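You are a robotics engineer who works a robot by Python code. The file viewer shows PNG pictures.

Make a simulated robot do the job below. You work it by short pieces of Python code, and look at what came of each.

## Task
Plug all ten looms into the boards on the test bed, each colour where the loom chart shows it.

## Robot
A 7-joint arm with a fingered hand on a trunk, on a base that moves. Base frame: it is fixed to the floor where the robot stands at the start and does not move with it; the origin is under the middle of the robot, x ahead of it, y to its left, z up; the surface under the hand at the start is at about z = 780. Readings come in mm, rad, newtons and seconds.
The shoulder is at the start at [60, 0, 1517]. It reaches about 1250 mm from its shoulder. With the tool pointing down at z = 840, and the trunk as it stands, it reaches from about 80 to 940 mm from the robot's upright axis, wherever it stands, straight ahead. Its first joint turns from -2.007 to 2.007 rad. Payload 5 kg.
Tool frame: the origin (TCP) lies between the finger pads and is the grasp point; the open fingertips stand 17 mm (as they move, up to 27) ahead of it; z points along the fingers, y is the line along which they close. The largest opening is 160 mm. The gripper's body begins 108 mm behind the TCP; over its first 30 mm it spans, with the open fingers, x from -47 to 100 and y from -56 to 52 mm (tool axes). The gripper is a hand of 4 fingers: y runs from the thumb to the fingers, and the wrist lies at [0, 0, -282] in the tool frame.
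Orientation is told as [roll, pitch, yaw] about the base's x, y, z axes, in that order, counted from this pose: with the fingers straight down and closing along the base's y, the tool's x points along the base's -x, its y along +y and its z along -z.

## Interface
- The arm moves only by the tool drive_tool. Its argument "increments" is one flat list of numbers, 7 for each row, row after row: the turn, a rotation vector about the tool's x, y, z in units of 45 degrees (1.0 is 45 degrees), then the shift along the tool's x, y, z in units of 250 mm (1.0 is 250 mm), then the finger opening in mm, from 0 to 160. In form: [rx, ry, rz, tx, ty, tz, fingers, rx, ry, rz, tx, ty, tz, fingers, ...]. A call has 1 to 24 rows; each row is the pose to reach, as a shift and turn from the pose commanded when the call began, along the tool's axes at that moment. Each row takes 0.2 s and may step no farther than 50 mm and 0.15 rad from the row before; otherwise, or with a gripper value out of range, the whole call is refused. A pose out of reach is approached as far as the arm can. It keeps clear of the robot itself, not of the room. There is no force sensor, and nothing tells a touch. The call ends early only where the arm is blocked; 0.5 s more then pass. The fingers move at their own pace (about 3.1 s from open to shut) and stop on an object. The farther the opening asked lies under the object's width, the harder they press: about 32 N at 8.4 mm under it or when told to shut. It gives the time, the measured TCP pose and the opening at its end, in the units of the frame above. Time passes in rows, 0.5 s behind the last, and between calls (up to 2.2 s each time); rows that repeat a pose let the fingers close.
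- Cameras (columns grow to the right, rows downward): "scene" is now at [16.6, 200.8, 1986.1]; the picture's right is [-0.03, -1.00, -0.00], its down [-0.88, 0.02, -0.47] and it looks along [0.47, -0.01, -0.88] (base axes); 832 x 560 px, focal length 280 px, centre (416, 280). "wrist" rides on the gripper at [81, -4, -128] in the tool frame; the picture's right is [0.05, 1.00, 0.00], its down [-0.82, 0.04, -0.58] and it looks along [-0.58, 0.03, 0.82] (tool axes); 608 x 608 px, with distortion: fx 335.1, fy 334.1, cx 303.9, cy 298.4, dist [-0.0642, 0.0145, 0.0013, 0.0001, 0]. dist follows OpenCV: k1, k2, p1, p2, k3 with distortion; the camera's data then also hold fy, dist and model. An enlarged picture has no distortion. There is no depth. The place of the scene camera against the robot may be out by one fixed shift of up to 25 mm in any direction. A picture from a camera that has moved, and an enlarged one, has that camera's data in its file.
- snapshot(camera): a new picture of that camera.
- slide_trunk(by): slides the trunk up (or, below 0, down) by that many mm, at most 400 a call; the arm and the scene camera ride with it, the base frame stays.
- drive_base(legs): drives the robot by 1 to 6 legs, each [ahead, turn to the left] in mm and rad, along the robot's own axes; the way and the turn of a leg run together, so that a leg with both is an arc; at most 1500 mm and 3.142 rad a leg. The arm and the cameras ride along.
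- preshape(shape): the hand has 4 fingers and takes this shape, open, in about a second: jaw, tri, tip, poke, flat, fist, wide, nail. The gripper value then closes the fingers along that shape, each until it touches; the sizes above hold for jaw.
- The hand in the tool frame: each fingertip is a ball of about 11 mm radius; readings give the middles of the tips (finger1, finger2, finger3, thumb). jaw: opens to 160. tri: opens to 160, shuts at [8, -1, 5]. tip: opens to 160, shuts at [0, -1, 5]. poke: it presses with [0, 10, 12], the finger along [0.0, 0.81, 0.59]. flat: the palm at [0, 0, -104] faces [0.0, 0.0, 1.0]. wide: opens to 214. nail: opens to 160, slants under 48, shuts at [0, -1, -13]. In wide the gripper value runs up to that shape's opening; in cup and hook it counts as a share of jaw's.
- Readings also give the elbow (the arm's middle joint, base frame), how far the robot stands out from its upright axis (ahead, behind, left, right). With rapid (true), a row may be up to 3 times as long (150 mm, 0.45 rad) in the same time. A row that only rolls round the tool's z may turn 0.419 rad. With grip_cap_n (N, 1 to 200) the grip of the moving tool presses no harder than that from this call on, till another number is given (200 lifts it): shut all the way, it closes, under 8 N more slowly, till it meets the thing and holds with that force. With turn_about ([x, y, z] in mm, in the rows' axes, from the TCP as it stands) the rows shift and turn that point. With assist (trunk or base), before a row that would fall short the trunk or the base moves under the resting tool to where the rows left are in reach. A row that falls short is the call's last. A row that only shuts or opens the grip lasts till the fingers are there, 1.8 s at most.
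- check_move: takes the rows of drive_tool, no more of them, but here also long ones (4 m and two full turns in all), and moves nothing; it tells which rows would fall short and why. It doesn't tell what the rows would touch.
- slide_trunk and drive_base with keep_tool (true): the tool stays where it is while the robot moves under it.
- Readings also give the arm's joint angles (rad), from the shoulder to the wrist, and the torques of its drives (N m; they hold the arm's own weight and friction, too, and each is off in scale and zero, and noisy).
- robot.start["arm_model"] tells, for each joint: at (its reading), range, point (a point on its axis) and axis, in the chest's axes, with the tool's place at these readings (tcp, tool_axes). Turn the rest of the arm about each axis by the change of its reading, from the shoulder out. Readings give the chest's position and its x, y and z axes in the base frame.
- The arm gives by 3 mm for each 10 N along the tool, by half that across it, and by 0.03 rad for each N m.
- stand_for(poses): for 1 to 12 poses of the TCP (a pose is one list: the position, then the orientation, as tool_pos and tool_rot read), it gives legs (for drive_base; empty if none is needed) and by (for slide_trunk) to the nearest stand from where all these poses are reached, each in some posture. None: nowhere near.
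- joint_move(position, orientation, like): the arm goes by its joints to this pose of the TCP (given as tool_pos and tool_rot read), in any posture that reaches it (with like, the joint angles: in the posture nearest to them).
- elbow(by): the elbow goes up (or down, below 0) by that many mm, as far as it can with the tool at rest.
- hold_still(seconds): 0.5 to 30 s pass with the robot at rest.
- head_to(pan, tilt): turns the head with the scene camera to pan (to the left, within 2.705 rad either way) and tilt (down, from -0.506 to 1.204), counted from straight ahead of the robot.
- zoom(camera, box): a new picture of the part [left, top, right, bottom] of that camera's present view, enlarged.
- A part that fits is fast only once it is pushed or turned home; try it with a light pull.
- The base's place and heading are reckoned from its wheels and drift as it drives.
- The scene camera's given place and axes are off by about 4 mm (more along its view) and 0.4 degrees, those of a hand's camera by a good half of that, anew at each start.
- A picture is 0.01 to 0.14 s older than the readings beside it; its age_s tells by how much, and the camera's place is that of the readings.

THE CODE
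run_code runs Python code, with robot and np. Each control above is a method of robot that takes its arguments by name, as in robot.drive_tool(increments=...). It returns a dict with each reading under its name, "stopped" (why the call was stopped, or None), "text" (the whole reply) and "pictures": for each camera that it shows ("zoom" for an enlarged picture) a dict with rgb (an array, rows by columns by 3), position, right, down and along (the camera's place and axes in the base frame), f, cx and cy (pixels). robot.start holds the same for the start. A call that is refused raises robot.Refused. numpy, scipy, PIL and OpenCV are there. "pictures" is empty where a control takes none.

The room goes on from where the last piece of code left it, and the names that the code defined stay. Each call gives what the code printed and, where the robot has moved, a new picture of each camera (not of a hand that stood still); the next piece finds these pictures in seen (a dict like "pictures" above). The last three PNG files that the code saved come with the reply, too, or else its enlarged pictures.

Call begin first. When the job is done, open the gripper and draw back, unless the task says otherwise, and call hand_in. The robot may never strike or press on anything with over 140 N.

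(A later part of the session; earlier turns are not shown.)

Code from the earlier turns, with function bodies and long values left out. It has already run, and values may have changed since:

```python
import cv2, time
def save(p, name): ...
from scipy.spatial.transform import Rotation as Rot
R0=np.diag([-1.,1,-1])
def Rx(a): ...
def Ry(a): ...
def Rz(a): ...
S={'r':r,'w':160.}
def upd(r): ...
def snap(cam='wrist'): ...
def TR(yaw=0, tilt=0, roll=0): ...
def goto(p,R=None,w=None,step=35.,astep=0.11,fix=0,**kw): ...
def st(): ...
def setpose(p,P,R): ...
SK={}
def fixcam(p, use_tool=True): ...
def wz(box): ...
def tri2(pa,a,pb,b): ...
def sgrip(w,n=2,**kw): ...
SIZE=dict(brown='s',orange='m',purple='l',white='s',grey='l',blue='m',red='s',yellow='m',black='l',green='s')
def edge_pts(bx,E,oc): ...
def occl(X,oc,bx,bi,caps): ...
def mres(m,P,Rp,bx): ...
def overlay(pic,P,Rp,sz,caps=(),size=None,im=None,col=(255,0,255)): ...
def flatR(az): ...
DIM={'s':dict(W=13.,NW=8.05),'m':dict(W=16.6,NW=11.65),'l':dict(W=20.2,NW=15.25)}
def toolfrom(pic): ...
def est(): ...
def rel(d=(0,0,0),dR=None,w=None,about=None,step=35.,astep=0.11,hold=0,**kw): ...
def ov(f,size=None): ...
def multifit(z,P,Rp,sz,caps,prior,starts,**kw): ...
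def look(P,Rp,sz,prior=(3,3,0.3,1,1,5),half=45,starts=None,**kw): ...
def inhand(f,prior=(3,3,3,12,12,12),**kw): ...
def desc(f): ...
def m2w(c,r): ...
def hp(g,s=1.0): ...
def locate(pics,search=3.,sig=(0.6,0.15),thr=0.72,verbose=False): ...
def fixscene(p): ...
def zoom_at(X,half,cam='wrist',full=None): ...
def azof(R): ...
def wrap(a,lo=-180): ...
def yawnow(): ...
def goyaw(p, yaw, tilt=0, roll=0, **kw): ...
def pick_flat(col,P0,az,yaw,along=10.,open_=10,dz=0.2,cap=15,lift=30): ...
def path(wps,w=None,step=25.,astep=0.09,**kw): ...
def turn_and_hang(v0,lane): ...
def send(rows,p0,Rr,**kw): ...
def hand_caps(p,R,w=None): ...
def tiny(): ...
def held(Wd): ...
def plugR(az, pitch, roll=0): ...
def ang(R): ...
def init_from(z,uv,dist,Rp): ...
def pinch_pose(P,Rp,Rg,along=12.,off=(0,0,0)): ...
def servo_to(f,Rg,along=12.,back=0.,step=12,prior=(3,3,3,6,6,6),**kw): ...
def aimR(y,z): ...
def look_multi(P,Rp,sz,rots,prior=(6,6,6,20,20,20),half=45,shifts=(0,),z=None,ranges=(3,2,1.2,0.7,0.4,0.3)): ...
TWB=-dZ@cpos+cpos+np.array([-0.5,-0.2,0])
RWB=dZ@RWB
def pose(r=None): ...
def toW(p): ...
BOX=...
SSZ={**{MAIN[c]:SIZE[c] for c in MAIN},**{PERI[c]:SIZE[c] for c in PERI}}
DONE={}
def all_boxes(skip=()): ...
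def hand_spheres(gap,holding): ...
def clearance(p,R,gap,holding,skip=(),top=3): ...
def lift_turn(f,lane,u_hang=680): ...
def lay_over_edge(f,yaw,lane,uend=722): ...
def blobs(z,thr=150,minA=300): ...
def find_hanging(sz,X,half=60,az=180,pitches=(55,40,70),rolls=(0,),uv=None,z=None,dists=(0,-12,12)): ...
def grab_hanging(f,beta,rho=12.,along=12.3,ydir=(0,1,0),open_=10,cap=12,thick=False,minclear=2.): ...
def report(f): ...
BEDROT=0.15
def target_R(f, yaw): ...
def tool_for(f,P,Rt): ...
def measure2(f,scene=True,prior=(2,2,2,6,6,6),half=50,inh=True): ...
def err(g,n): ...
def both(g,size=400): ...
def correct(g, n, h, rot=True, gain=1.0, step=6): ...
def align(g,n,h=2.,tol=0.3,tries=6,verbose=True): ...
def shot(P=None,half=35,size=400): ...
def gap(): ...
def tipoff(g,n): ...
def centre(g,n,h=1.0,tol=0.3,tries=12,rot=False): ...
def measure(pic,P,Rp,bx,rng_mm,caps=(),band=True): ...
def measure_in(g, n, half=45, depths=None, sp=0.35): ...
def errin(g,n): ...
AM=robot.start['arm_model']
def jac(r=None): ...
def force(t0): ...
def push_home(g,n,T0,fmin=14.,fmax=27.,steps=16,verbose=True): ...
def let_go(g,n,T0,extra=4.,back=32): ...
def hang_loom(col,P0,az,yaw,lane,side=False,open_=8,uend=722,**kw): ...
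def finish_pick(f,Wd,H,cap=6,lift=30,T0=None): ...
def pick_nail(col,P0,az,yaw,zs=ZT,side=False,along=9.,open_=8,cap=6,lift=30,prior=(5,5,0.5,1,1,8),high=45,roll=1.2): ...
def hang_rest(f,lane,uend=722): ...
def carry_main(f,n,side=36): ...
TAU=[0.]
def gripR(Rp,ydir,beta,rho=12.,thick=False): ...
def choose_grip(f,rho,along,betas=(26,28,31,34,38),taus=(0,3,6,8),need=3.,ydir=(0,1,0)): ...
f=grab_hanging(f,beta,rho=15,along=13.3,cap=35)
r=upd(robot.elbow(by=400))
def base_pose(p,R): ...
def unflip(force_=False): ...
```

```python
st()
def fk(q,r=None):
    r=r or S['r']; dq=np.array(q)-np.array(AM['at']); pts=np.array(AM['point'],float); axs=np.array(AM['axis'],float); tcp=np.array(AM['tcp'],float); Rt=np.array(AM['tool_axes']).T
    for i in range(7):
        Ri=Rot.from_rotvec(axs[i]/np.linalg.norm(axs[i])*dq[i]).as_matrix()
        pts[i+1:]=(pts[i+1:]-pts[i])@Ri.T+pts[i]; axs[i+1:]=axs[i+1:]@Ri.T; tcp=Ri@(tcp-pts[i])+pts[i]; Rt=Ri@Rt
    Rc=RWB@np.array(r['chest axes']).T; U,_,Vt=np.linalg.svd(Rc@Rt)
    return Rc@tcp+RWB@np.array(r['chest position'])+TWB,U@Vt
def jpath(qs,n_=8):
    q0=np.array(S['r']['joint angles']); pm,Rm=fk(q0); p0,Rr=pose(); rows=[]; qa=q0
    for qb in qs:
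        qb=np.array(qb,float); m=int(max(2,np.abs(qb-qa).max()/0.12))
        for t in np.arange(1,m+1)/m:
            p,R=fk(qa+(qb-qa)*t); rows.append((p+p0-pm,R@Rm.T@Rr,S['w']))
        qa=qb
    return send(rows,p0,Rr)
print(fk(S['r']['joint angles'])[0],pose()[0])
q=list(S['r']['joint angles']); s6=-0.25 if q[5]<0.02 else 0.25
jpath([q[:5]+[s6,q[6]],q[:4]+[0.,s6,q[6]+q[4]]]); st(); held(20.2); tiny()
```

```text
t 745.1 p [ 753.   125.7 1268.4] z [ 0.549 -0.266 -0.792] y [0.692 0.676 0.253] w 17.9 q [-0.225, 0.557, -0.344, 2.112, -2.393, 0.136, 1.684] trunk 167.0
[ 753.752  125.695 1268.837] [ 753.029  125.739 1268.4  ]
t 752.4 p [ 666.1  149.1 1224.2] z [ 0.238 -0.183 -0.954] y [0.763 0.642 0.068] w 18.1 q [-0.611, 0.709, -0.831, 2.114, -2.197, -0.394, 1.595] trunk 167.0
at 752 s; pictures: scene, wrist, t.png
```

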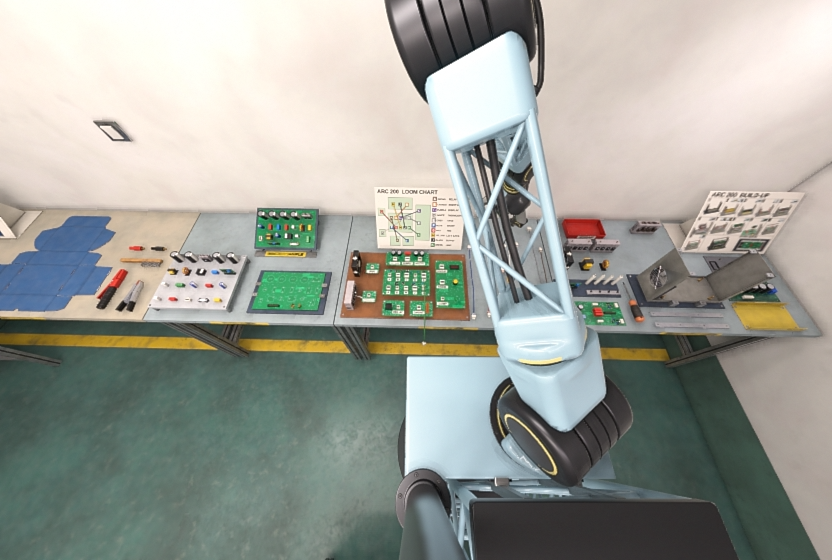

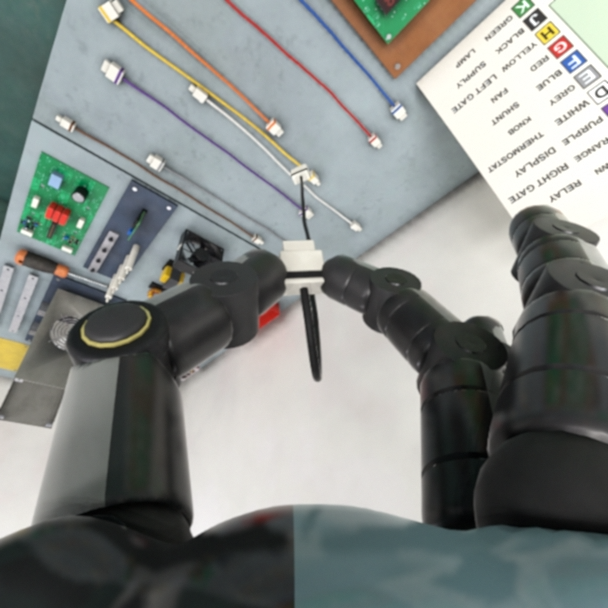

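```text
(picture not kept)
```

```python
def try_joint(qs):
    for q in qs:
        p,R=fk(q); pos,ori=base_pose(p,R)
        try:
            upd(robot.joint_move(position=pos,orientation=ori,like=[float(x) for x in q])); print(' moved',np.round(q,2),p.round(0)); return True
        except robot.Refused as e: print(' refused',np.round(q,2),p.round(0),e)
    return False
ok=try_joint([[0.1,0.55,0,2.1,0,0.25,-0.7],[0.1,0.55,0,2.1,0,0.05,-0.7],[0.1,0.55,0,2.1,0,-0.2,-0.7],[0.1,0.55,0,2.1,0,0.5,-0.7]])
st(); held(20.2); tiny()
```

```text
refused [ 0.1   0.55  0.    2.1   0.    0.25 -0.7 ] [ 670.  175. 1214.] it found no way there; nothing moved
 refused [ 0.1   0.55  0.    2.1   0.    0.05 -0.7 ] [ 723.  171. 1232.] it found no way there; nothing moved
 refused [ 0.1   0.55  0.    2.1   0.   -0.2  -0.7 ] [ 782.  167. 1270.] it found no way there; nothing moved
 refused [ 0.1   0.55  0.    2.1   0.    0.5  -0.7 ] [ 601.  180. 1205.] it found no way there; nothing moved
t 752.4 p [ 666.1  149.1 1224.2] z [ 0.238 -0.183 -0.954] y [0.763 0.642 0.068] w 18.1 q [-0.611, 0.709, -0.831, 2.114, -2.197, -0.394, 1.595] trunk 167.0
at 755 s; pictures: scene, wrist, t.png
```

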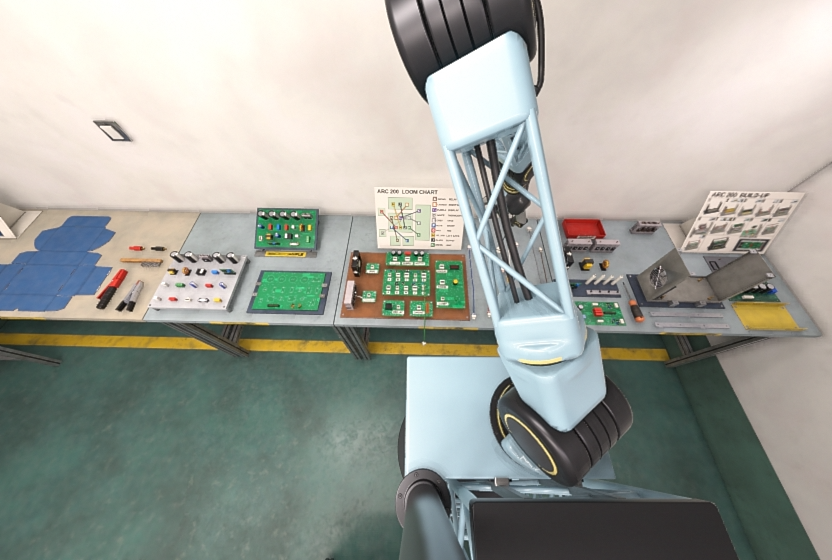

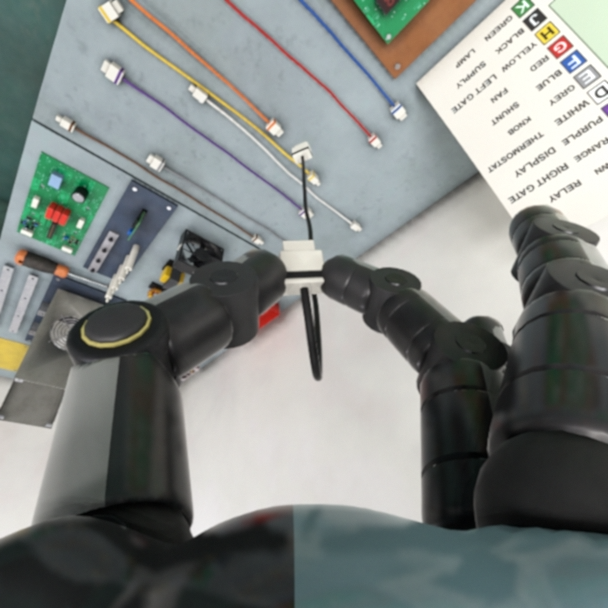

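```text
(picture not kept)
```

```python
def point_dir(d,w=None):
    p,R=pose(); d=np.array(d,float); d/=np.linalg.norm(d); dR=Rot.align_vectors([d],[R[:,2]])[0].as_matrix(); w0=p-R[:,2]*282
    rel(np.zeros(3) if w is None else np.array(w)-w0,dR,about=[0,0,-282],astep=0.08,step=25)
point_dir([0.5,0.25,-0.83],[590,120,1500]); st()
point_dir([0.87,0.0,-0.5],[580,120,1500]); st()
upd(robot.elbow(by=300)); st(); print(RWB@S['r']['elbow']); held(20.2); tiny()
```

```text
t 756.8 p [ 729.4  189.9 1265.7] z [ 0.499  0.249 -0.83 ] y [0.575 0.621 0.532] w 18.0 q [-0.016, 0.534, -0.269, 2.112, -1.564, -0.466, 0.763] trunk 167.0
t 759.5 p [ 825.3  119.  1360.6] z [ 0.868  0.    -0.496] y [0.399 0.594 0.698] w 18.0 q [-0.225, 0.571, -0.524, 2.133, -0.51, -0.665, -0.077] trunk 167.0
t 761.5 p [ 825.4  119.6 1359.5] z [ 0.865  0.006 -0.502] y [0.402 0.591 0.699] w 17.7 q [0.194, 0.51, -0.024, 2.129, -0.332, -0.56, -0.435] trunk 167.0
[ 329.984  172.614 1884.4  ]
at 762 s; pictures: scene, wrist, t.png
```

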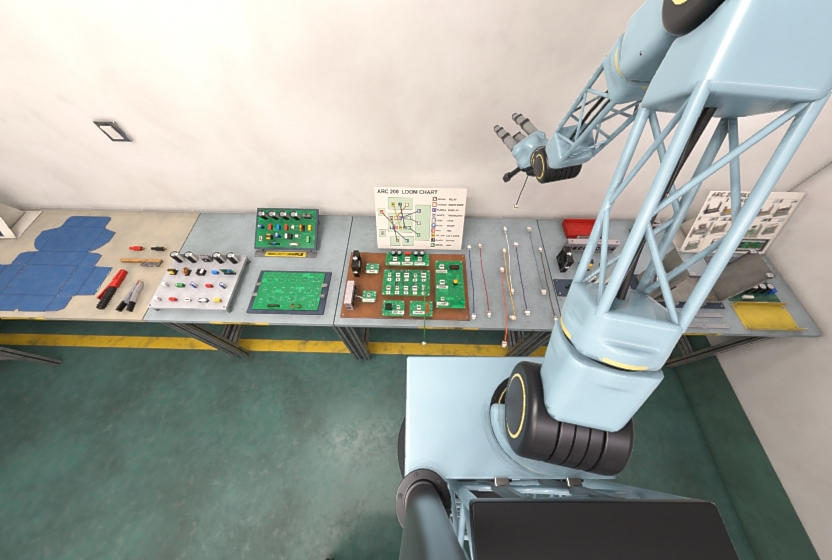

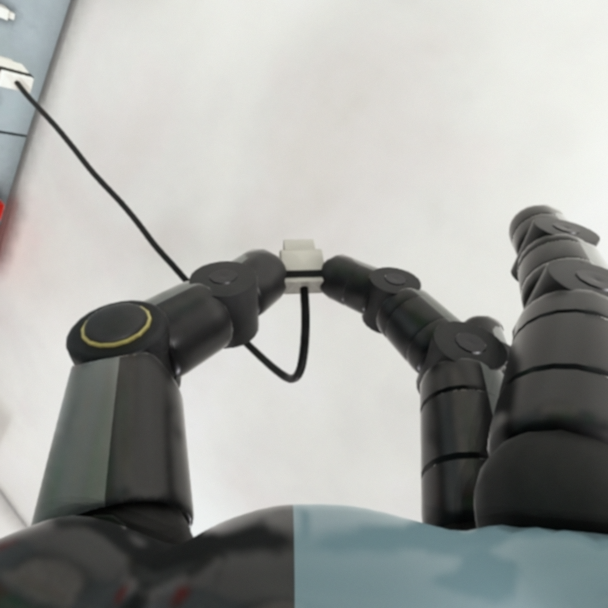

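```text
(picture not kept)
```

```python
q=list(S['r']['joint angles']); jpath([q[:5]+[0.5,q[6]]]); st()
goto([600,150,1210],TR(-90,0),astep=0.1); st(); held(20.2)
f=inhand(f); f['Wd']=20.2; report(f)
def to_socket(f,n,side=36):
    Wd=f['Wd']; Rt,Rp=target_R(f,-180); Rlean=Ry(-15)@Rt; X=SK[n]
    print(' clear',clearance(tool_for(f,X-[0,0,0.3],Rt),Rt,gap(),True,skip=('s'+n,),top=4))
    goto([570,300,1200],TR(-140,-5),astep=0.1); goto([560,X[1]+side,1150],Rlean,astep=0.1); held(Wd)
    goto([555,X[1]+side,1000],Rlean,step=18); upd(robot.hold_still(seconds=1)); st()
to_socket(f,'J')
save(zoom_at([480,480,880],45,'scene'),'a.png')
```

```text
t 765.9 p [ 581.1   72.  1224.3] z [ 0.002 -0.175 -0.985] y [ 0.86   0.503 -0.088] w 17.7 q [0.18, 0.508, -0.033, 2.136, -0.335, 0.487, -0.428] trunk 167.0
t 768.1 p [ 598.8  150.6 1209.7] z [-0.005  0.002 -1.   ] y [ 1.     0.002 -0.005] w 17.7 q [0.166, 0.543, 0.016, 2.094, -0.012, 0.51, -0.117] trunk 167.0
 in hand Pt [ 4.94 -2.4  17.09] nose_t [ 0.453 -0.12   0.883] wid_t [-0.004  0.991  0.136] q 0.98 | finger in plug [  1.9  17.5 -14.5] thumb [  0.4 -19.2 -11.8]
 clear [(-3.0, 'pK', 'finger'), (5.9, 'sH', 'thumb'), (8.4, 'parts2', 'thumb'), (11.0, 'sK', 'finger')]
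t 777.9 p [ 554.6  489.6 1002.4] z [-0.204 -0.146 -0.968] y [ 0.036 -0.989  0.141] w 17.7 q [-0.733, 1.052, -0.326, 1.782, 0.457, 0.644, 1.695] trunk 167.0
at 778 s; pictures: scene, wrist, a.png
```

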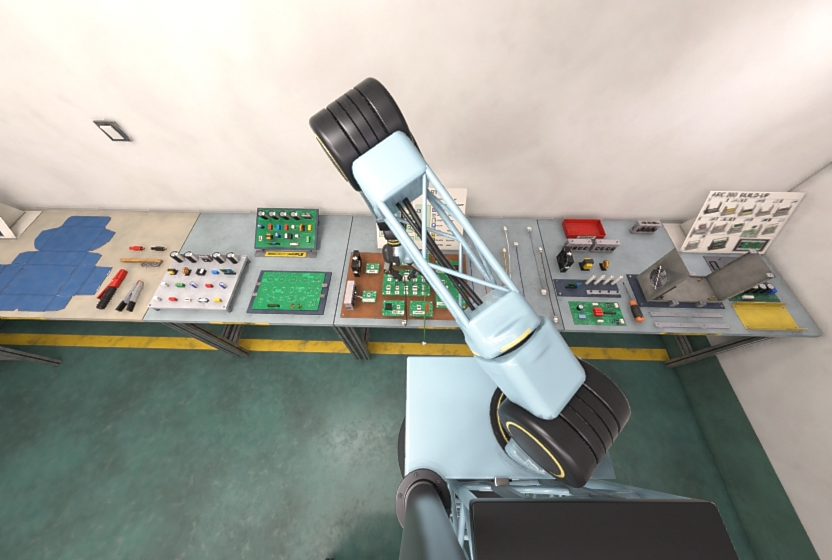

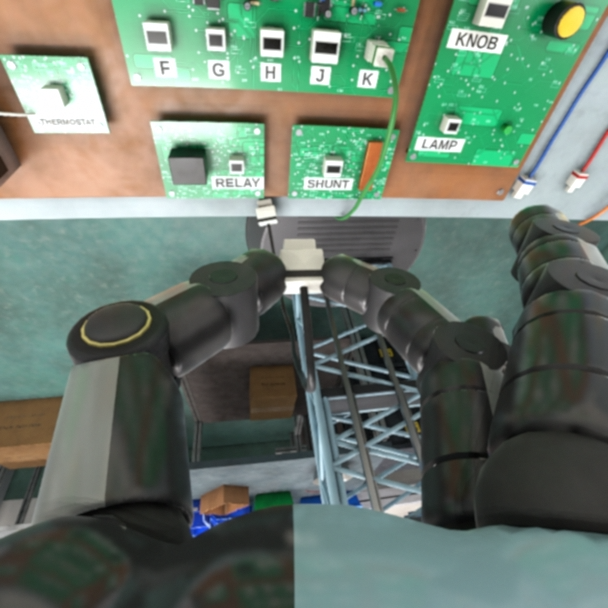

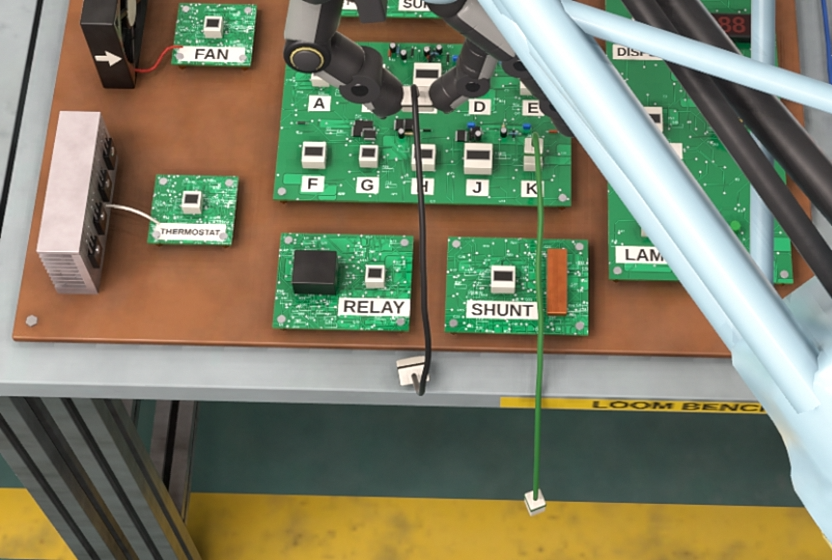

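```python
zs=zoom_at([480,480,880],45,'scene'); print(tri2(zs,(412,372),fixcam(snap()),(266,211)))
def drape_in(f,n,side=36,uout=490):
    Wd=f['Wd']; Rt,Rp=target_R(f,-180); Rlean=Ry(-15)@Rt; X=SK[n]
    goto([uout,X[1]+side,1050],Rlean,step=18); upd(robot.hold_still(seconds=1))
    goto([uout+10,X[1]+side,915],Rlean,step=14)
    goto(tool_for(f,X+[6,side,46],Rt),Rt,step=14,astep=0.06)
    goto(tool_for(f,X+[3,4,30],Rt),Rt,step=10,fix=1); held(Wd)
    g=measure2(f,False); print(err(g,n)); correct(g,n,10); g=measure2(g,True); print(err(g,n)); report(g); return g
rel([-10,0,50]); g=drape_in(f,'J'); save(both(g),'a.png')
```

```text
(array([454.06, 495.24, 787.1 ]), np.float64(0.14))
tip off [ 3.88  3.43 21.18] lean(u,v) 0.2 -1.6 yaw 1.2 q 0.93 loc (161, np.float64(0.12))
tip off [0.84 0.79 9.99] lean(u,v) -0.1 -0.4 yaw 0.5 q 1.00 loc (155, np.float64(0.13))
 in hand Pt [ 5.64 -2.61 16.46] nose_t [ 0.453 -0.084  0.888] wid_t [0.005 0.996 0.092] q 1.00 | finger in plug [  0.5  17.3 -13.6] thumb [ -0.  -18.5 -12.2]
at 792 s; pictures: scene, wrist, a.png
```

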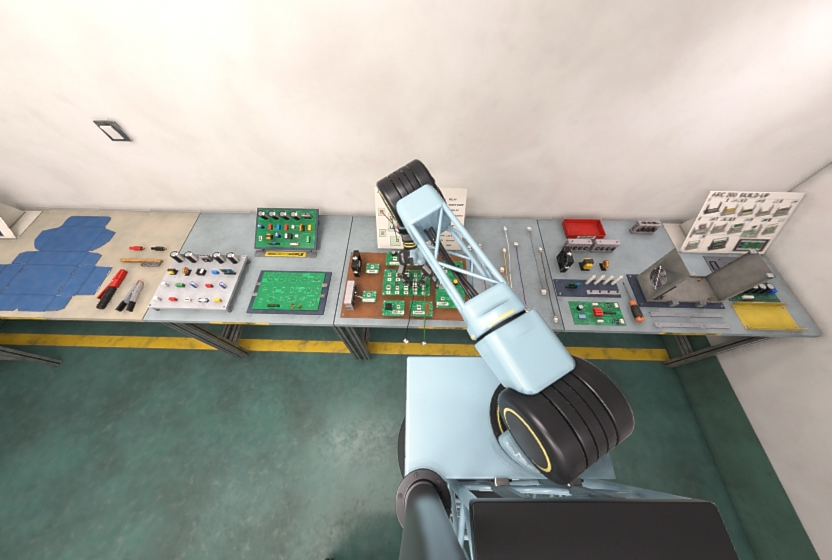

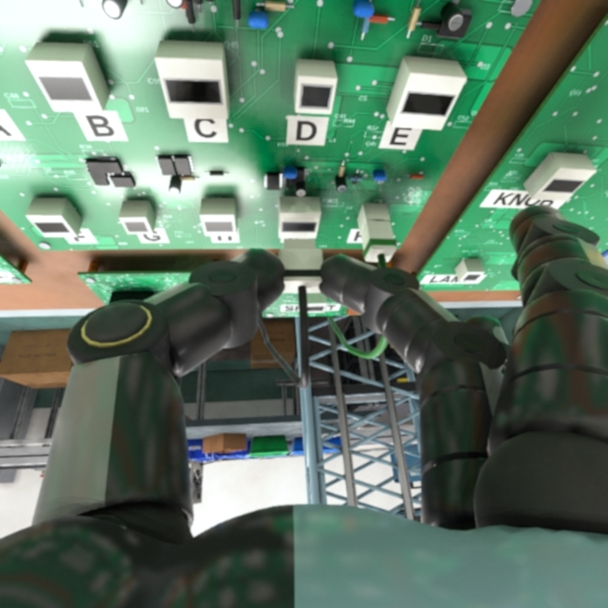

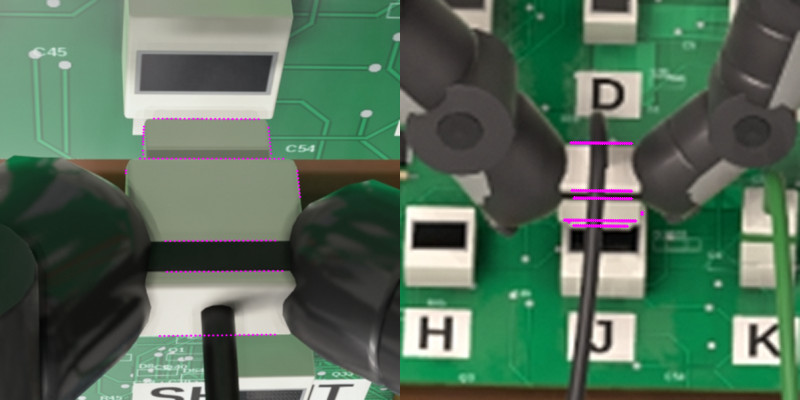

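```python
def centre(g,n,h=1.3,tol=0.5,tries=12):
    for i in range(tries):
        d=tipoff(g,n)
        if np.abs(d[:2]).max()<tol and -0.9<d[2]-h<0.7: print('  ',err(g,n)); return g
        if d[2]<0.2: rel([0,0,1.5],step=3)
        else: correct(g,n,max(h,d[2]-5) if np.abs(d[:2]).max()>1.2 else h,rot=d[2]>4,gain=0.75 if np.abs(d[:2]).max()>1 else 0.55)
        g=measure2(g,False)
        if g['q']<0.6: save(ov(g,400),'a.png'); raise RuntimeError('poor fit')
    print('  ',err(g,n)); raise RuntimeError('not centred')
def push_home(g,n,T0,fmin=13.,fmax=24.,steps=18,first=None):
    log=[]
    for k in range(steps):
        F=force(T0); a=g['R'][:,2]
        dxy=np.clip(a[:2]*19*np.array([0.6,0.3])+0.05*F[:2],-0.8,0.8) if first is None or k>0 else first
        rel([dxy[0],dxy[1],-2.2 if F[2]<11 else -1.6],step=3); g=measure_in(g,n); F=force(T0)
        print('   h %.2f lean %.1f %.1f q %.2f Pt %s gap %.1f F %s'%(g['h'],np.degrees(g['R'][0,2]),np.degrees(g['R'][1,2]),g['q'],g['Pt'].round(1),gap(),F.round(1)))
        if g['h']<-0.1 and F[2]>fmin: return g,True
        if F[2]>fmax or g['q']<0.55 or np.degrees(np.arccos(-g['R'][2,2]))>9 or (g['h']>7 and F[2]>13): return g,False
    return g,False
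def insert(g,n):
    g=centre(g,n); T0=S['r']['joint torques']; d=tipoff(g,n)
    g,ok=push_home(g,n,T0,first=-0.6*d[:2]); g['T0']=T0; return g,ok
g,ok=insert(g,'J'); print(ok); report(g)
save(np.hstack([ov(g,400),cv2.resize(zoom_at(SK['J']+[0,-15,15],14,'scene')['rgb'],(594,400))]),'a.png')
```

```text
tip off [ 0.48 -0.33  1.48] lean(u,v) 0.0 -0.5 yaw 0.5 q 0.98 loc (126, np.float64(0.12))
   h 7.78 lean 0.5 -0.3 q 0.98 Pt [ 5.6 -2.6 16.7] gap 35.8 F [ 1.1 -0.1  0.9]
   h 5.92 lean -0.3 -0.5 q 1.00 Pt [ 5.3 -2.5 16.7] gap 35.8 F [-0.  -0.1  3. ]
   h 5.12 lean -0.1 -0.6 q 1.00 Pt [ 5.3 -2.3 16.5] gap 35.8 F [ 0.6 -0.5  5.7]
   h 4.20 lean -0.2 -0.3 q 1.00 Pt [ 5.2 -2.4 16.3] gap 35.8 F [0.6 0.5 8.3]
   h 2.83 lean -0.6 -0.5 q 1.00 Pt [ 5.1 -2.4 16.4] gap 35.8 F [ 0.4  0.9 10. ]
   h 2.35 lean -1.1 -1.2 q 1.00 Pt [ 5.  -2.3 16.5] gap 35.8 F [ 0.7  1.4 12.4]
   h 1.80 lean -1.9 -1.5 q 0.99 Pt [ 4.8 -2.4 16.4] gap 35.8 F [ 0.1  1.3 15.3]
   h 1.38 lean -1.6 -2.5 q 0.99 Pt [ 4.8 -2.2 16.4] gap 35.8 F [ 1.4  1.1 17.5]
   h 0.11 lean -3.0 -4.4 q 1.00 Pt [ 4.3 -1.9 16.6] gap 35.8 F [ 1.1  1.1 20.7]
   h 0.06 lean -2.3 -5.0 q 1.00 Pt [ 4.4 -1.8 16.3] gap 35.8 F [ 3.8  2.1 26.6]
False
 in hand Pt [ 4.43 -1.83 16.32] nose_t [ 0.414 -0.021  0.91 ] wid_t [0.029 1.    0.01 ] q 1.00 | finger in plug [ -0.1  17.4 -11.8] thumb [  1.5 -18.4 -12.7]
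at 804 s; pictures: scene, wrist, a.png
```

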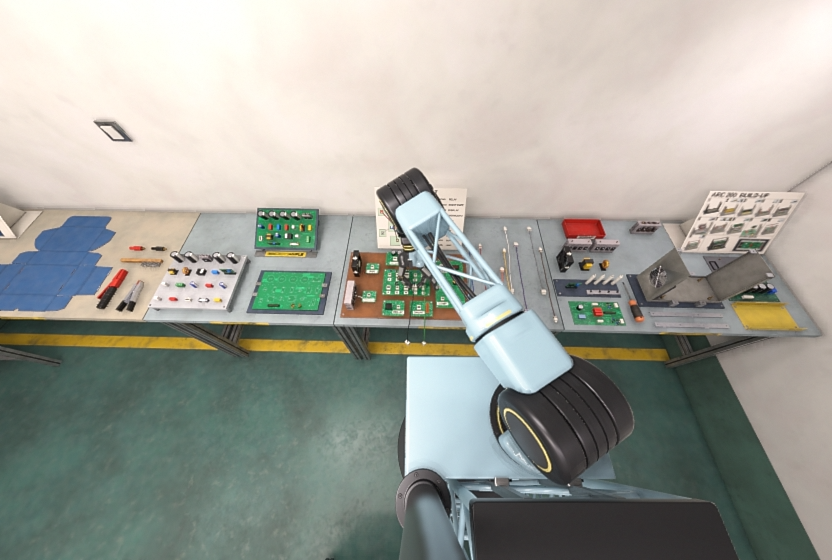

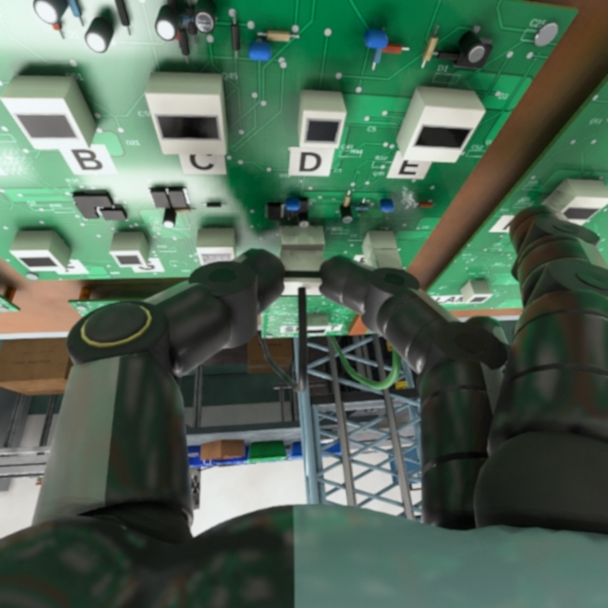

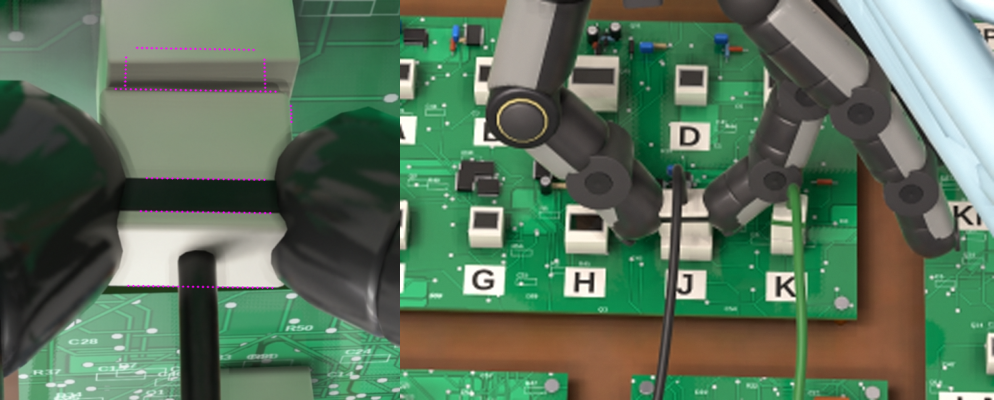

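```python
g=let_go(g,'J',g['T0'])
st()
tiny()
```

```text
open gap 45.6 off-centre 0.5 h -0.02
   J final: h 0.17 lean -1.2 -2.1 q 1.00
t 809.7 p [630.  452.2 858.2] z [-0.449 -0.103 -0.887] y [ 0.049 -0.995  0.091] w 25.4 q [-0.496, 1.454, -0.272, 1.227, 0.431, 1.007, 1.632] trunk 167.0
at 810 s; pictures: scene, wrist, t.png
```

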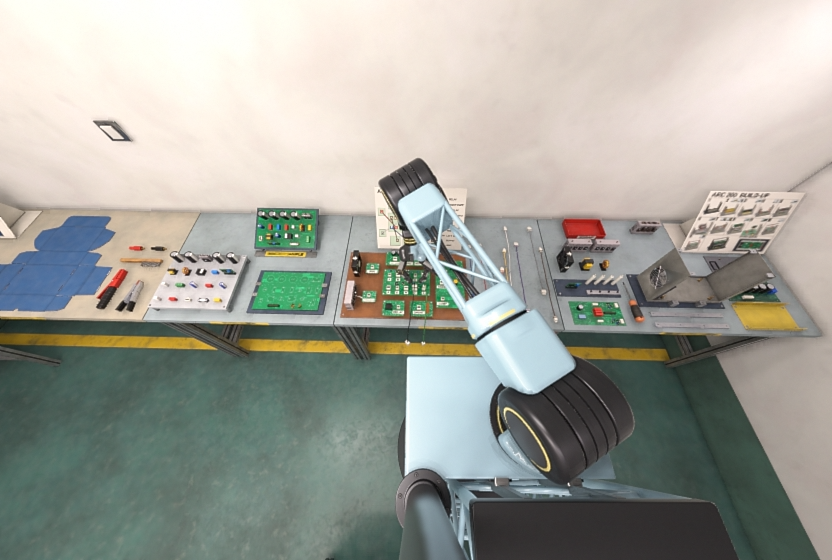

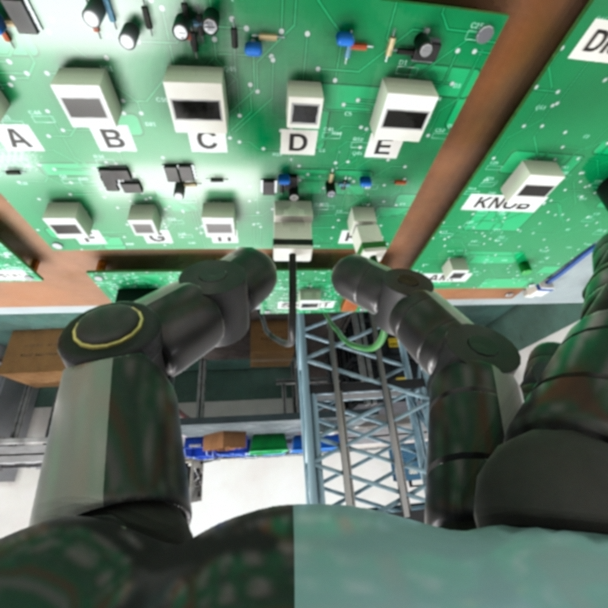

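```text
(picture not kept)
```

```python
import inspect, types
names=[k for k,v in list(globals().items()) if isinstance(v,types.FunctionType)]
print(names)
im=zoom_at([613.5,434,820],45,'wrist')
```

```text
['save', 'ray', 'hit', 'proj', 'grip', 'Rx', 'Ry', 'Rz', 'upd', 'pose', 'toW', 'snap', 'zoom', 'TR', 'rows_to', 'enc', 'send', 'goto', 'check', 'st', 'survey', 'Hplane', 'ortho', 'least_squares', 'camR', 'cams', 'resid', 'setpose', 'tri', 'fixcam', 'wz', 'zoom_at', 'grid_view', 'tri2', 'hitx', 'sgrip', 'toolhit', 'map_coordinates', 'boxes', 'edge_list', 'edge_pts', 'occl', 'measure', 'mres', 'fitplug', 'overlay', 'flatR', 'ff', 'hand_caps', 'toolfrom', 'est', 'rel', 'look', 'ov', 'multifit', 'inhand', 'desc', 'm2w', 'hp', 'locate', 'fixscene', 'azof', 'wrap', 'yawnow', 'goyaw', 'pick_flat', 'path', 'turn_and_hang', 'tiny', 'held', 'plugR', 'ang', 'init_from', 'pinch_pose', 'servo_to', 'aimR', 'look_multi', 'base_pose', 'pick_nail', 'all_boxes', 'hand_spheres', 'clearance', 'lift_turn', 'lay_over_edge', 'blobs', 'find_hanging', 'gripR', 'grab_hanging', 'report', 'target_R', 'tool_for', 'measure2', 'err', 'both', 'correct', 'align', 'shot', 'gap', 'tipoff', 'centre', '_measure0', 'measure_in', 'errin', 'jac', 'force', 'push_home', 'let_go', 'hang_loom', 'finish_pick', 'hang_rest', 'carry_main', 'choose_grip', 'unflip', 'fk', 'jpath', 'try_joint', 'point_dir', 'to_socket', 'drape_in', 'insert']
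at 810 s; pictures: 1426_zoom.png
```

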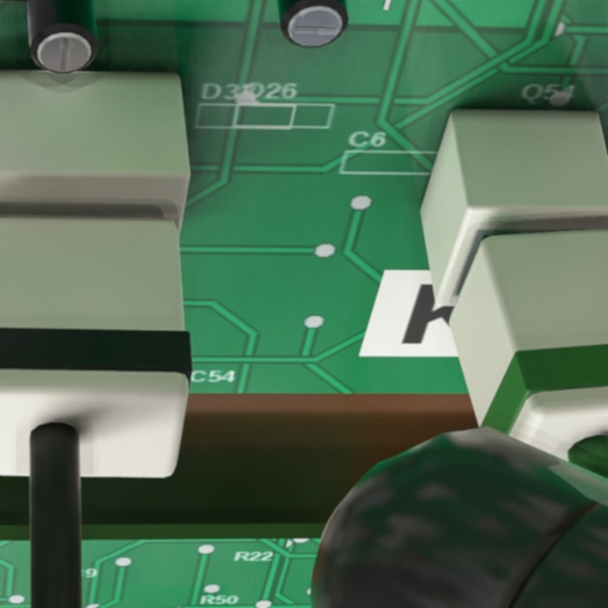

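```python
tiny()
```

```text
at 810 s; pictures: t.png
```

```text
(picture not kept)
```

```python
print(DIM,SIZE,SSZ,TAU); print(BOX)
tiny()
```

```text
{'s': {'W': 13.0, 'NW': 8.05}, 'm': {'W': 16.6, 'NW': 11.65}, 'l': {'W': 20.2, 'NW': 15.25}} {'brown': 's', 'orange': 'm', 'purple': 'l', 'white': 's', 'grey': 'l', 'blue': 'm', 'red': 's', 'yellow': 'm', 'black': 'l', 'green': 's'} {'A': 's', 'B': 'm', 'C': 'l', 'D': 's', 'E': 'l', 'F': 'm', 'G': 's', 'H': 'm', 'J': 'l', 'K': 's', 'REL': 's', 'RG': 'm', 'DISP': 'l', 'TH': 's', 'KNOB': 'l', 'SH': 'm', 'FAN': 's', 'LG': 'm', 'SUP': 'l', 'LAMP': 's'} [6]
{'bench': ([443.5, -1300, 755], [1045, 2000, 780.3]), 'beam': ([462, -1300, 712], [520, 2000, 755]), 'bed': ([471, 210, 780], [820, 777, 790.5]), 'main': ([579, 385, 790], [716, 603, 802.3]), 'gate': ([739, 388, 790], [818, 600, 802.3]), 'rightb': ([522, 227, 790], [774, 359, 802.3]), 'fanb': ([691, 628, 790], [747, 690, 802.3]), 'thb': ([542, 628, 790], [597, 690, 802.3]), 'relb': ([479, 498, 790], [553, 594, 802.3]), 'shb': ([479, 373, 790], [553, 474, 802.3]), 'relay': ([502, 552, 800], [532, 583, 820.5]), 'shunt': ([492, 387, 800], [545, 403, 809]), 'caps1': ([789, 520, 800], [813, 577, 822.5]), 'caps2': ([789, 411, 800], [813, 468, 822.5]), 'film': ([794, 478, 800], [812, 511, 814]), 'disp': ([720, 243, 800], [750, 294, 811]), 'knob': ([637, 257, 800], [659, 279, 824]), 'led': ([558, 263, 800], [568, 273, 810]), 'sink': ([505, 716, 790], [618, 753, 862]), 'fan': ([678, 714, 790], [764, 743, 880]), 'parts1': ([692, 405, 800], [712, 582, 811]), 'parts2': ([628, 395, 800], [647, 550, 811])}
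at 810 s; pictures: t.png
```

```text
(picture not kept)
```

```python
print(S['r'].keys())
tiny()
```

```text
dict_keys(['stopped', 'text', 'time', 'tool_pos', 'tool_rot', 'grip_width', 'shape', 'fingertips', 'joint angles', 'joint torques', 'elbow', "joints allow a turn about the tool's z of", 'trunk travel left (down, up)', 'robot x, y, heading', 'stands out', 'chest position', 'chest axes', 'head pan, tilt', 'pictures'])
at 810 s; pictures: t.png
```

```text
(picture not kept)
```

```python
def relocate():
    z=fixcam(snap()); L=locate([wz([104,10,404,310]),wz([244,10,544,310])],search=2.5)
    if L is not None and L['n']>=12: z=setpose(z,L['P'],L['R'])
    return toolfrom(z)
def press_top(g,n,R=None,w=6.,fmax=16.):
    X=SK[n]; Wd=DIM[SSZ[n]]['W']; R=TR(-180+BEDROT,-22,0) if R is None else R; mid=np.array([0,-1.,5.])
    e=max(0,11+w/2-Wd/2); zc=18+np.sqrt(11**2-e**2)
    p,R1=relocate(); rel(X+[0,0,zc+6]-R@mid-p,R@R1.T,step=8)
    sgrip(w,4); p,R1=relocate(); rel(X+[0,0,zc+2.5]-R@mid-p,step=4); T0=S['r']['joint torques']
    for k in range(9):
        rel([0,0,-1.6],step=3); F=force(T0); print('   F',F.round(1),'gap',gap())
        if F[2]>fmax: break
    rel([0,0,12],step=4); sgrip(Wd+6,3); rel(-R[:,2]*12,step=8)
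    g=measure_in(g,n,depths=[0,1]); print('  ',n,'after press: h %.2f lean %.1f %.1f q %.2f'%(g['h'],np.degrees(g['R'][0,2]),np.degrees(g['R'][1,2]),g['q'])); DONE[n]=g['h']; return g
gk=dict(g); gk['sz']='s'; gk=measure_in(gk,'K',depths=[0,1]); print('K',errin(gk,'K'))
g=press_top(g,'J')
gk=dict(g); gk['sz']='s'; gk=measure_in(gk,'K',depths=[0,1]); print('K',errin(gk,'K'))
save(np.hstack([ov(g,500),ov(gk,500)]),'a.png')
```

```text
K to go 1.05 lean(u,v) 1.3 0.9 yaw 5.5 q 0.56 loc (196, 0.11) Pt [ 5.8 33.7 49.4] tool z 857.9 gap 47.9 tq [-54.24, -7.77, 0.74]
   F [-0.8 -0.9  3.4] gap 24.3
   F [-1.3 -0.3  5.1] gap 23.9
   F [-2.2 -1.7  8.6] gap 23.9
   F [-1.7 -2.4 13.6] gap 23.9
   F [-2.6 -3.  19.8] gap 23.9
   J after press: h -0.28 lean -0.7 -0.9 q 0.99
K to go 1.15 lean(u,v) 1.5 1.1 yaw 3.0 q 0.53 loc (212, 0.1) Pt [12.2 39.  47.5] tool z 863.2 gap 48.8 tq [-53.68, -6.85, 0.51]
at 820 s; pictures: scene, wrist, a.png
```

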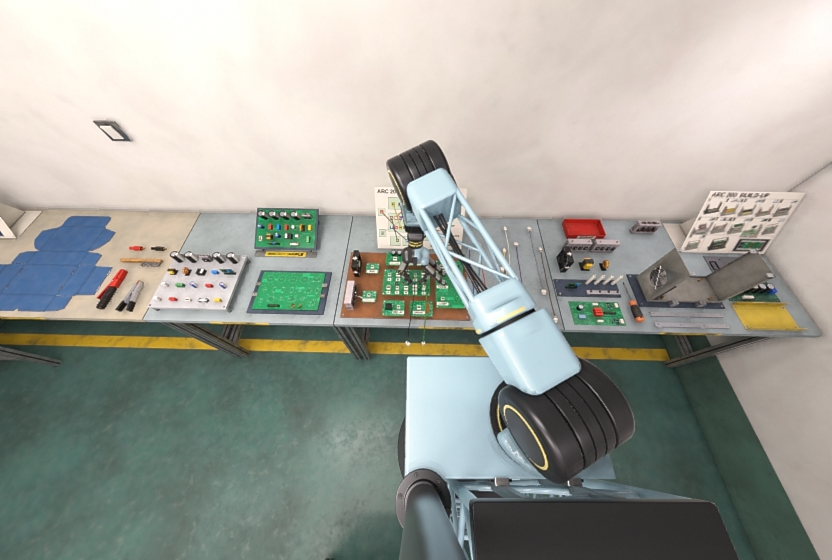

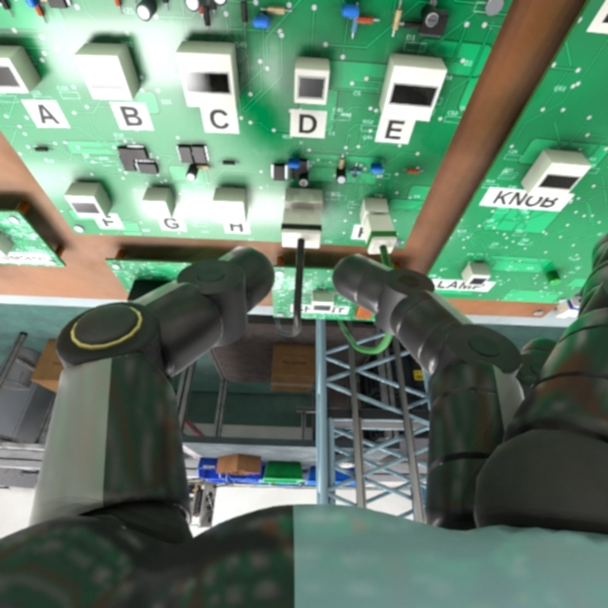

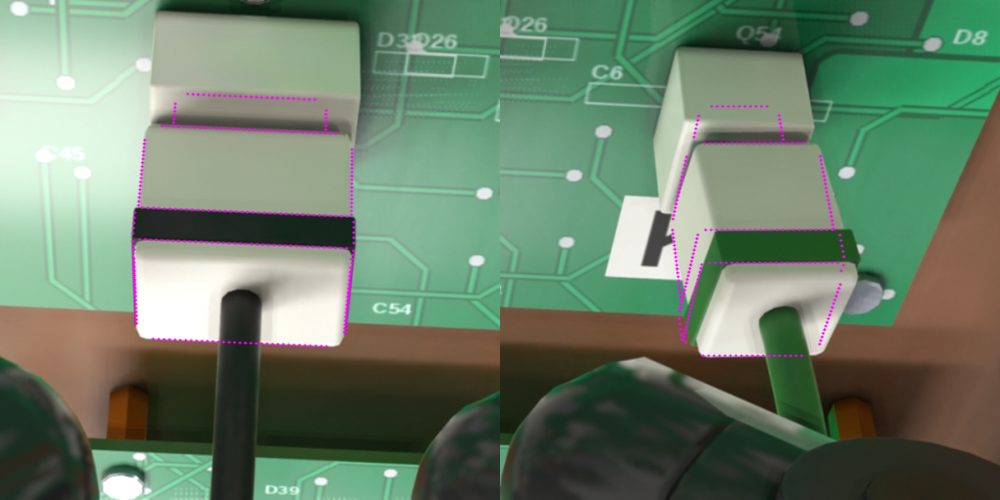

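```python
def seat_state(n,flip=False):
    best=None
    for lv,lu in ((0,0),(6,0),(-6,0),(0,5),(0,-5)):
        g0=dict(sz=SSZ[n],R=Rx(lv)@Ry(lu)@Rz(BEDROT)@R0,Pt=np.zeros(3))
        f=measure_in(g0,n,depths=[0,1])
        if best is None or f['q']>best['q']: best=f
        if best['q']>0.9: break
    print('  ',n,'h %.2f lean %.1f %.1f q %.2f'%(best['h'],np.degrees(best['R'][0,2]),np.degrees(best['R'][1,2]),best['q'])); return best
rel([25,0,22],step=12); rel([0,-40,0],step=12); rel([-22,0,-14],step=10)
gk=seat_state('K'); save(ov(gk,500),'a.png')
```

```text
K h 1.08 lean 1.5 6.6 q 0.96
at 824 s; pictures: scene, wrist, a.png
```

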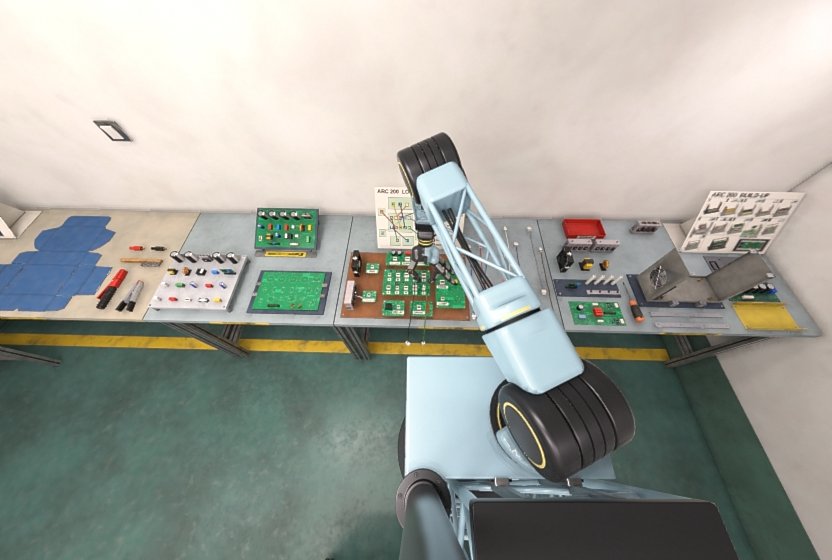

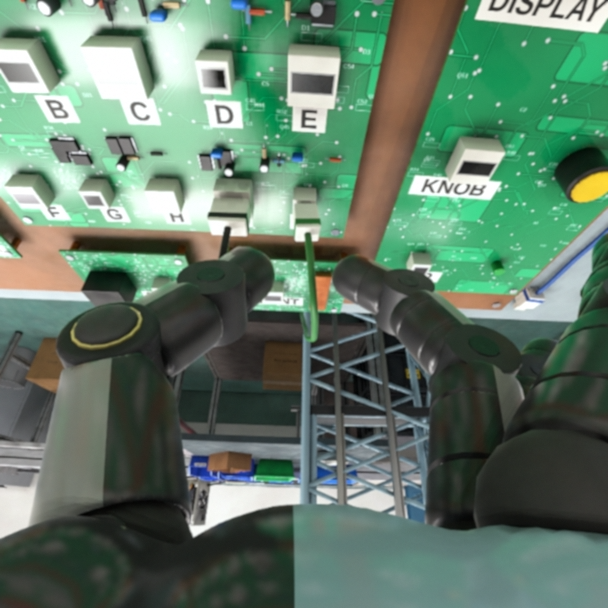

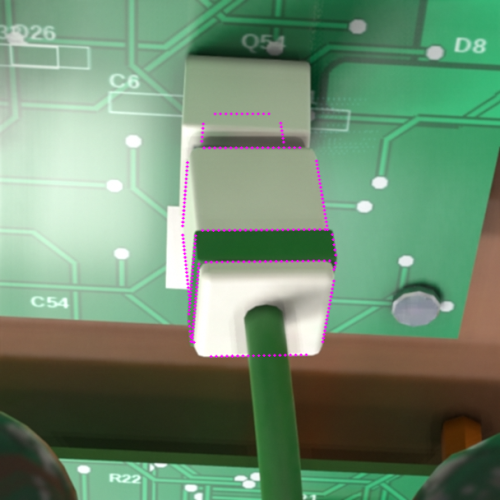

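```python
def press_top(g,n,R=None,w=7.,fmax=15.,h0=None):
    X=SK[n]; Wd=DIM[SSZ[n]]['W']; R=TR(-180+BEDROT,-22,0) if R is None else R; mid=np.array([0,-1.,5.])
    e=max(0,9+w/2-Wd/2); zc=18+np.sqrt(11**2-e**2)+max(g.get('h',0),0); off=-g['R'][:,2]*18*0.6; off[2]=0
    p,R1=relocate(); rel(X+off+[0,0,zc+6]-R@mid-p,R@R1.T,step=8)
    sgrip(w,4); p,R1=relocate(); rel(X+off+[0,0,zc+2.5]-R@mid-p,step=4); T0=S['r']['joint torques']; log=[]
    for k in range(10):
        d=-off/3 if 1<=k<=3 else np.zeros(3)
        rel(d+[0,0,-1.6],step=3); F=force(T0); log.append((round(F[2],1),gap()))
        if F[2]>fmax: break
    print('   press',log)
    rel([0,0,12],step=4); sgrip(Wd+8,3); rel(-R[:,2]*12,step=8)
    g=seat_state(n); DONE[n]=g['h']; return g
gk=press_top(gk,'K'); save(ov(gk,500),'a.png')
```

```text
press [(np.float64(-0.4), 30.3), (np.float64(-0.2), 29.6), (np.float64(-0.4), 29.6), (np.float64(1.8), 31.1), (np.float64(1.6), 31.3), (np.float64(2.8), 31.0), (np.float64(3.7), 31.7), (np.float64(1.6), 31.4), (np.float64(4.2), 31.9), (np.float64(4.7), 30.7)]
   K h 0.75 lean 4.3 1.5 q 0.99
at 838 s; pictures: scene, wrist, a.png
```

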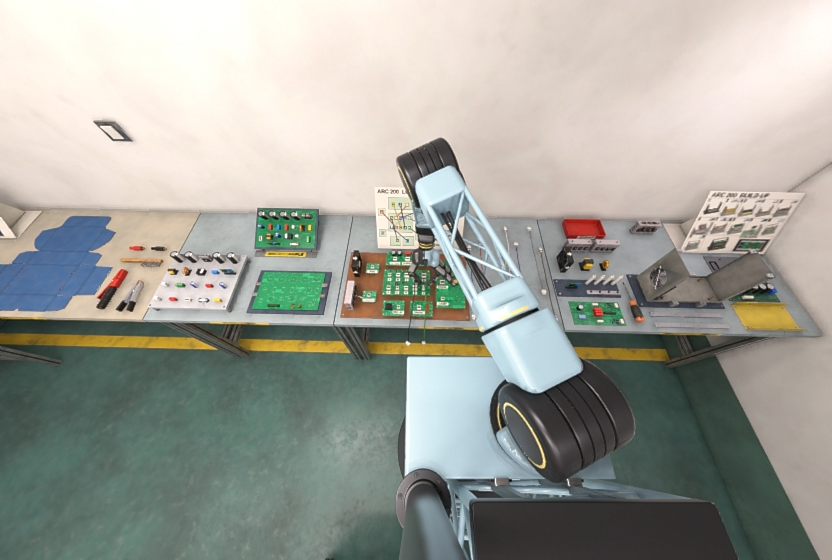

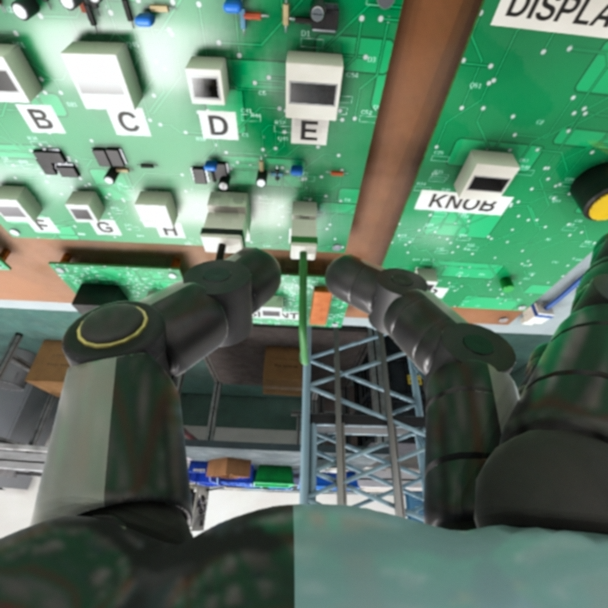

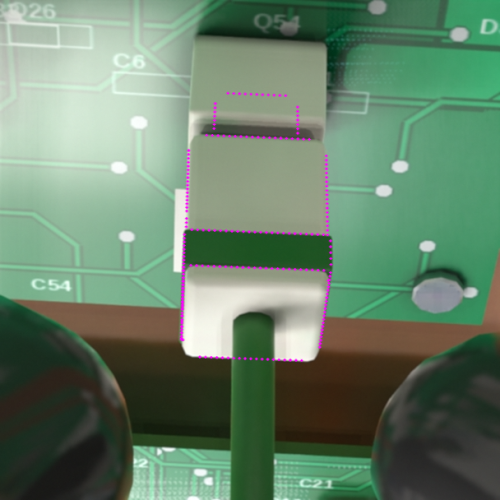

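```python
def reseat(g,n,R=None,along=23.,cap=20,fmin=14.,fmax=24.,steps=9):
    X=SK[n]; Wd=DIM[SSZ[n]]['W']; R=TR(-180+BEDROT,-22,0) if R is None else R; mid=np.array([0,-1.,5.])
    top=g['P']-g['R'][:,2]*along
    p,R1=g['tp'],g['tR']
    rel(top+[0,0,8]-R@mid-p,R@R1.T,step=8); sgrip(Wd-1.5,3)
    p,R1=relocate(); rel(top+[0,0,2]-R@mid-p,step=4); T0=S['r']['joint torques']
    p,R1=relocate(); rel(top-R@mid-p,step=4); print('   open gap',gap(),force(T0).round(1))
    sgrip(0,3,grip_cap_n=cap); g=measure_in(g,n,depths=[max(g['h'],0)]); print('   closed',gap(),force(T0).round(1),'h %.2f q %.2f'%(g['h'],g['q']))
    g,ok=push_home(g,n,T0,fmin=fmin,fmax=fmax,steps=steps); g['T0']=T0; return g,ok
gk,ok=reseat(gk,'K'); print(ok); save(ov(gk,500),'a.png')
```

```text
open gap 35.0 [-0.4  0.2  0. ]
   closed 27.9 [-0.5  1.1  0.7] h 0.82 q 0.98
   h 0.51 lean 1.7 3.3 q 0.92 Pt [ 8.8 -1.8 25.9] gap 27.9 F [-1.2  0.9  2.8]
   h -0.06 lean -0.3 3.2 q 0.88 Pt [ 8.  -1.7 25.9] gap 27.9 F [-1.7  0.9  6.5]
   h -0.04 lean -0.8 0.5 q 0.98 Pt [ 8.  -0.7 24.7] gap 30.0 F [-0.6  0.9 11.7]
   h -0.18 lean -1.5 0.5 q 0.99 Pt [ 7.7 -0.6 24.4] gap 28.0 F [-1.3  0.6 13.6]
   h -0.15 lean -1.4 0.5 q 1.00 Pt [ 7.8 -0.5 24. ] gap 28.0 F [-0.7  0.7 16.9]
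True
at 848 s; pictures: scene, wrist, a.png
```

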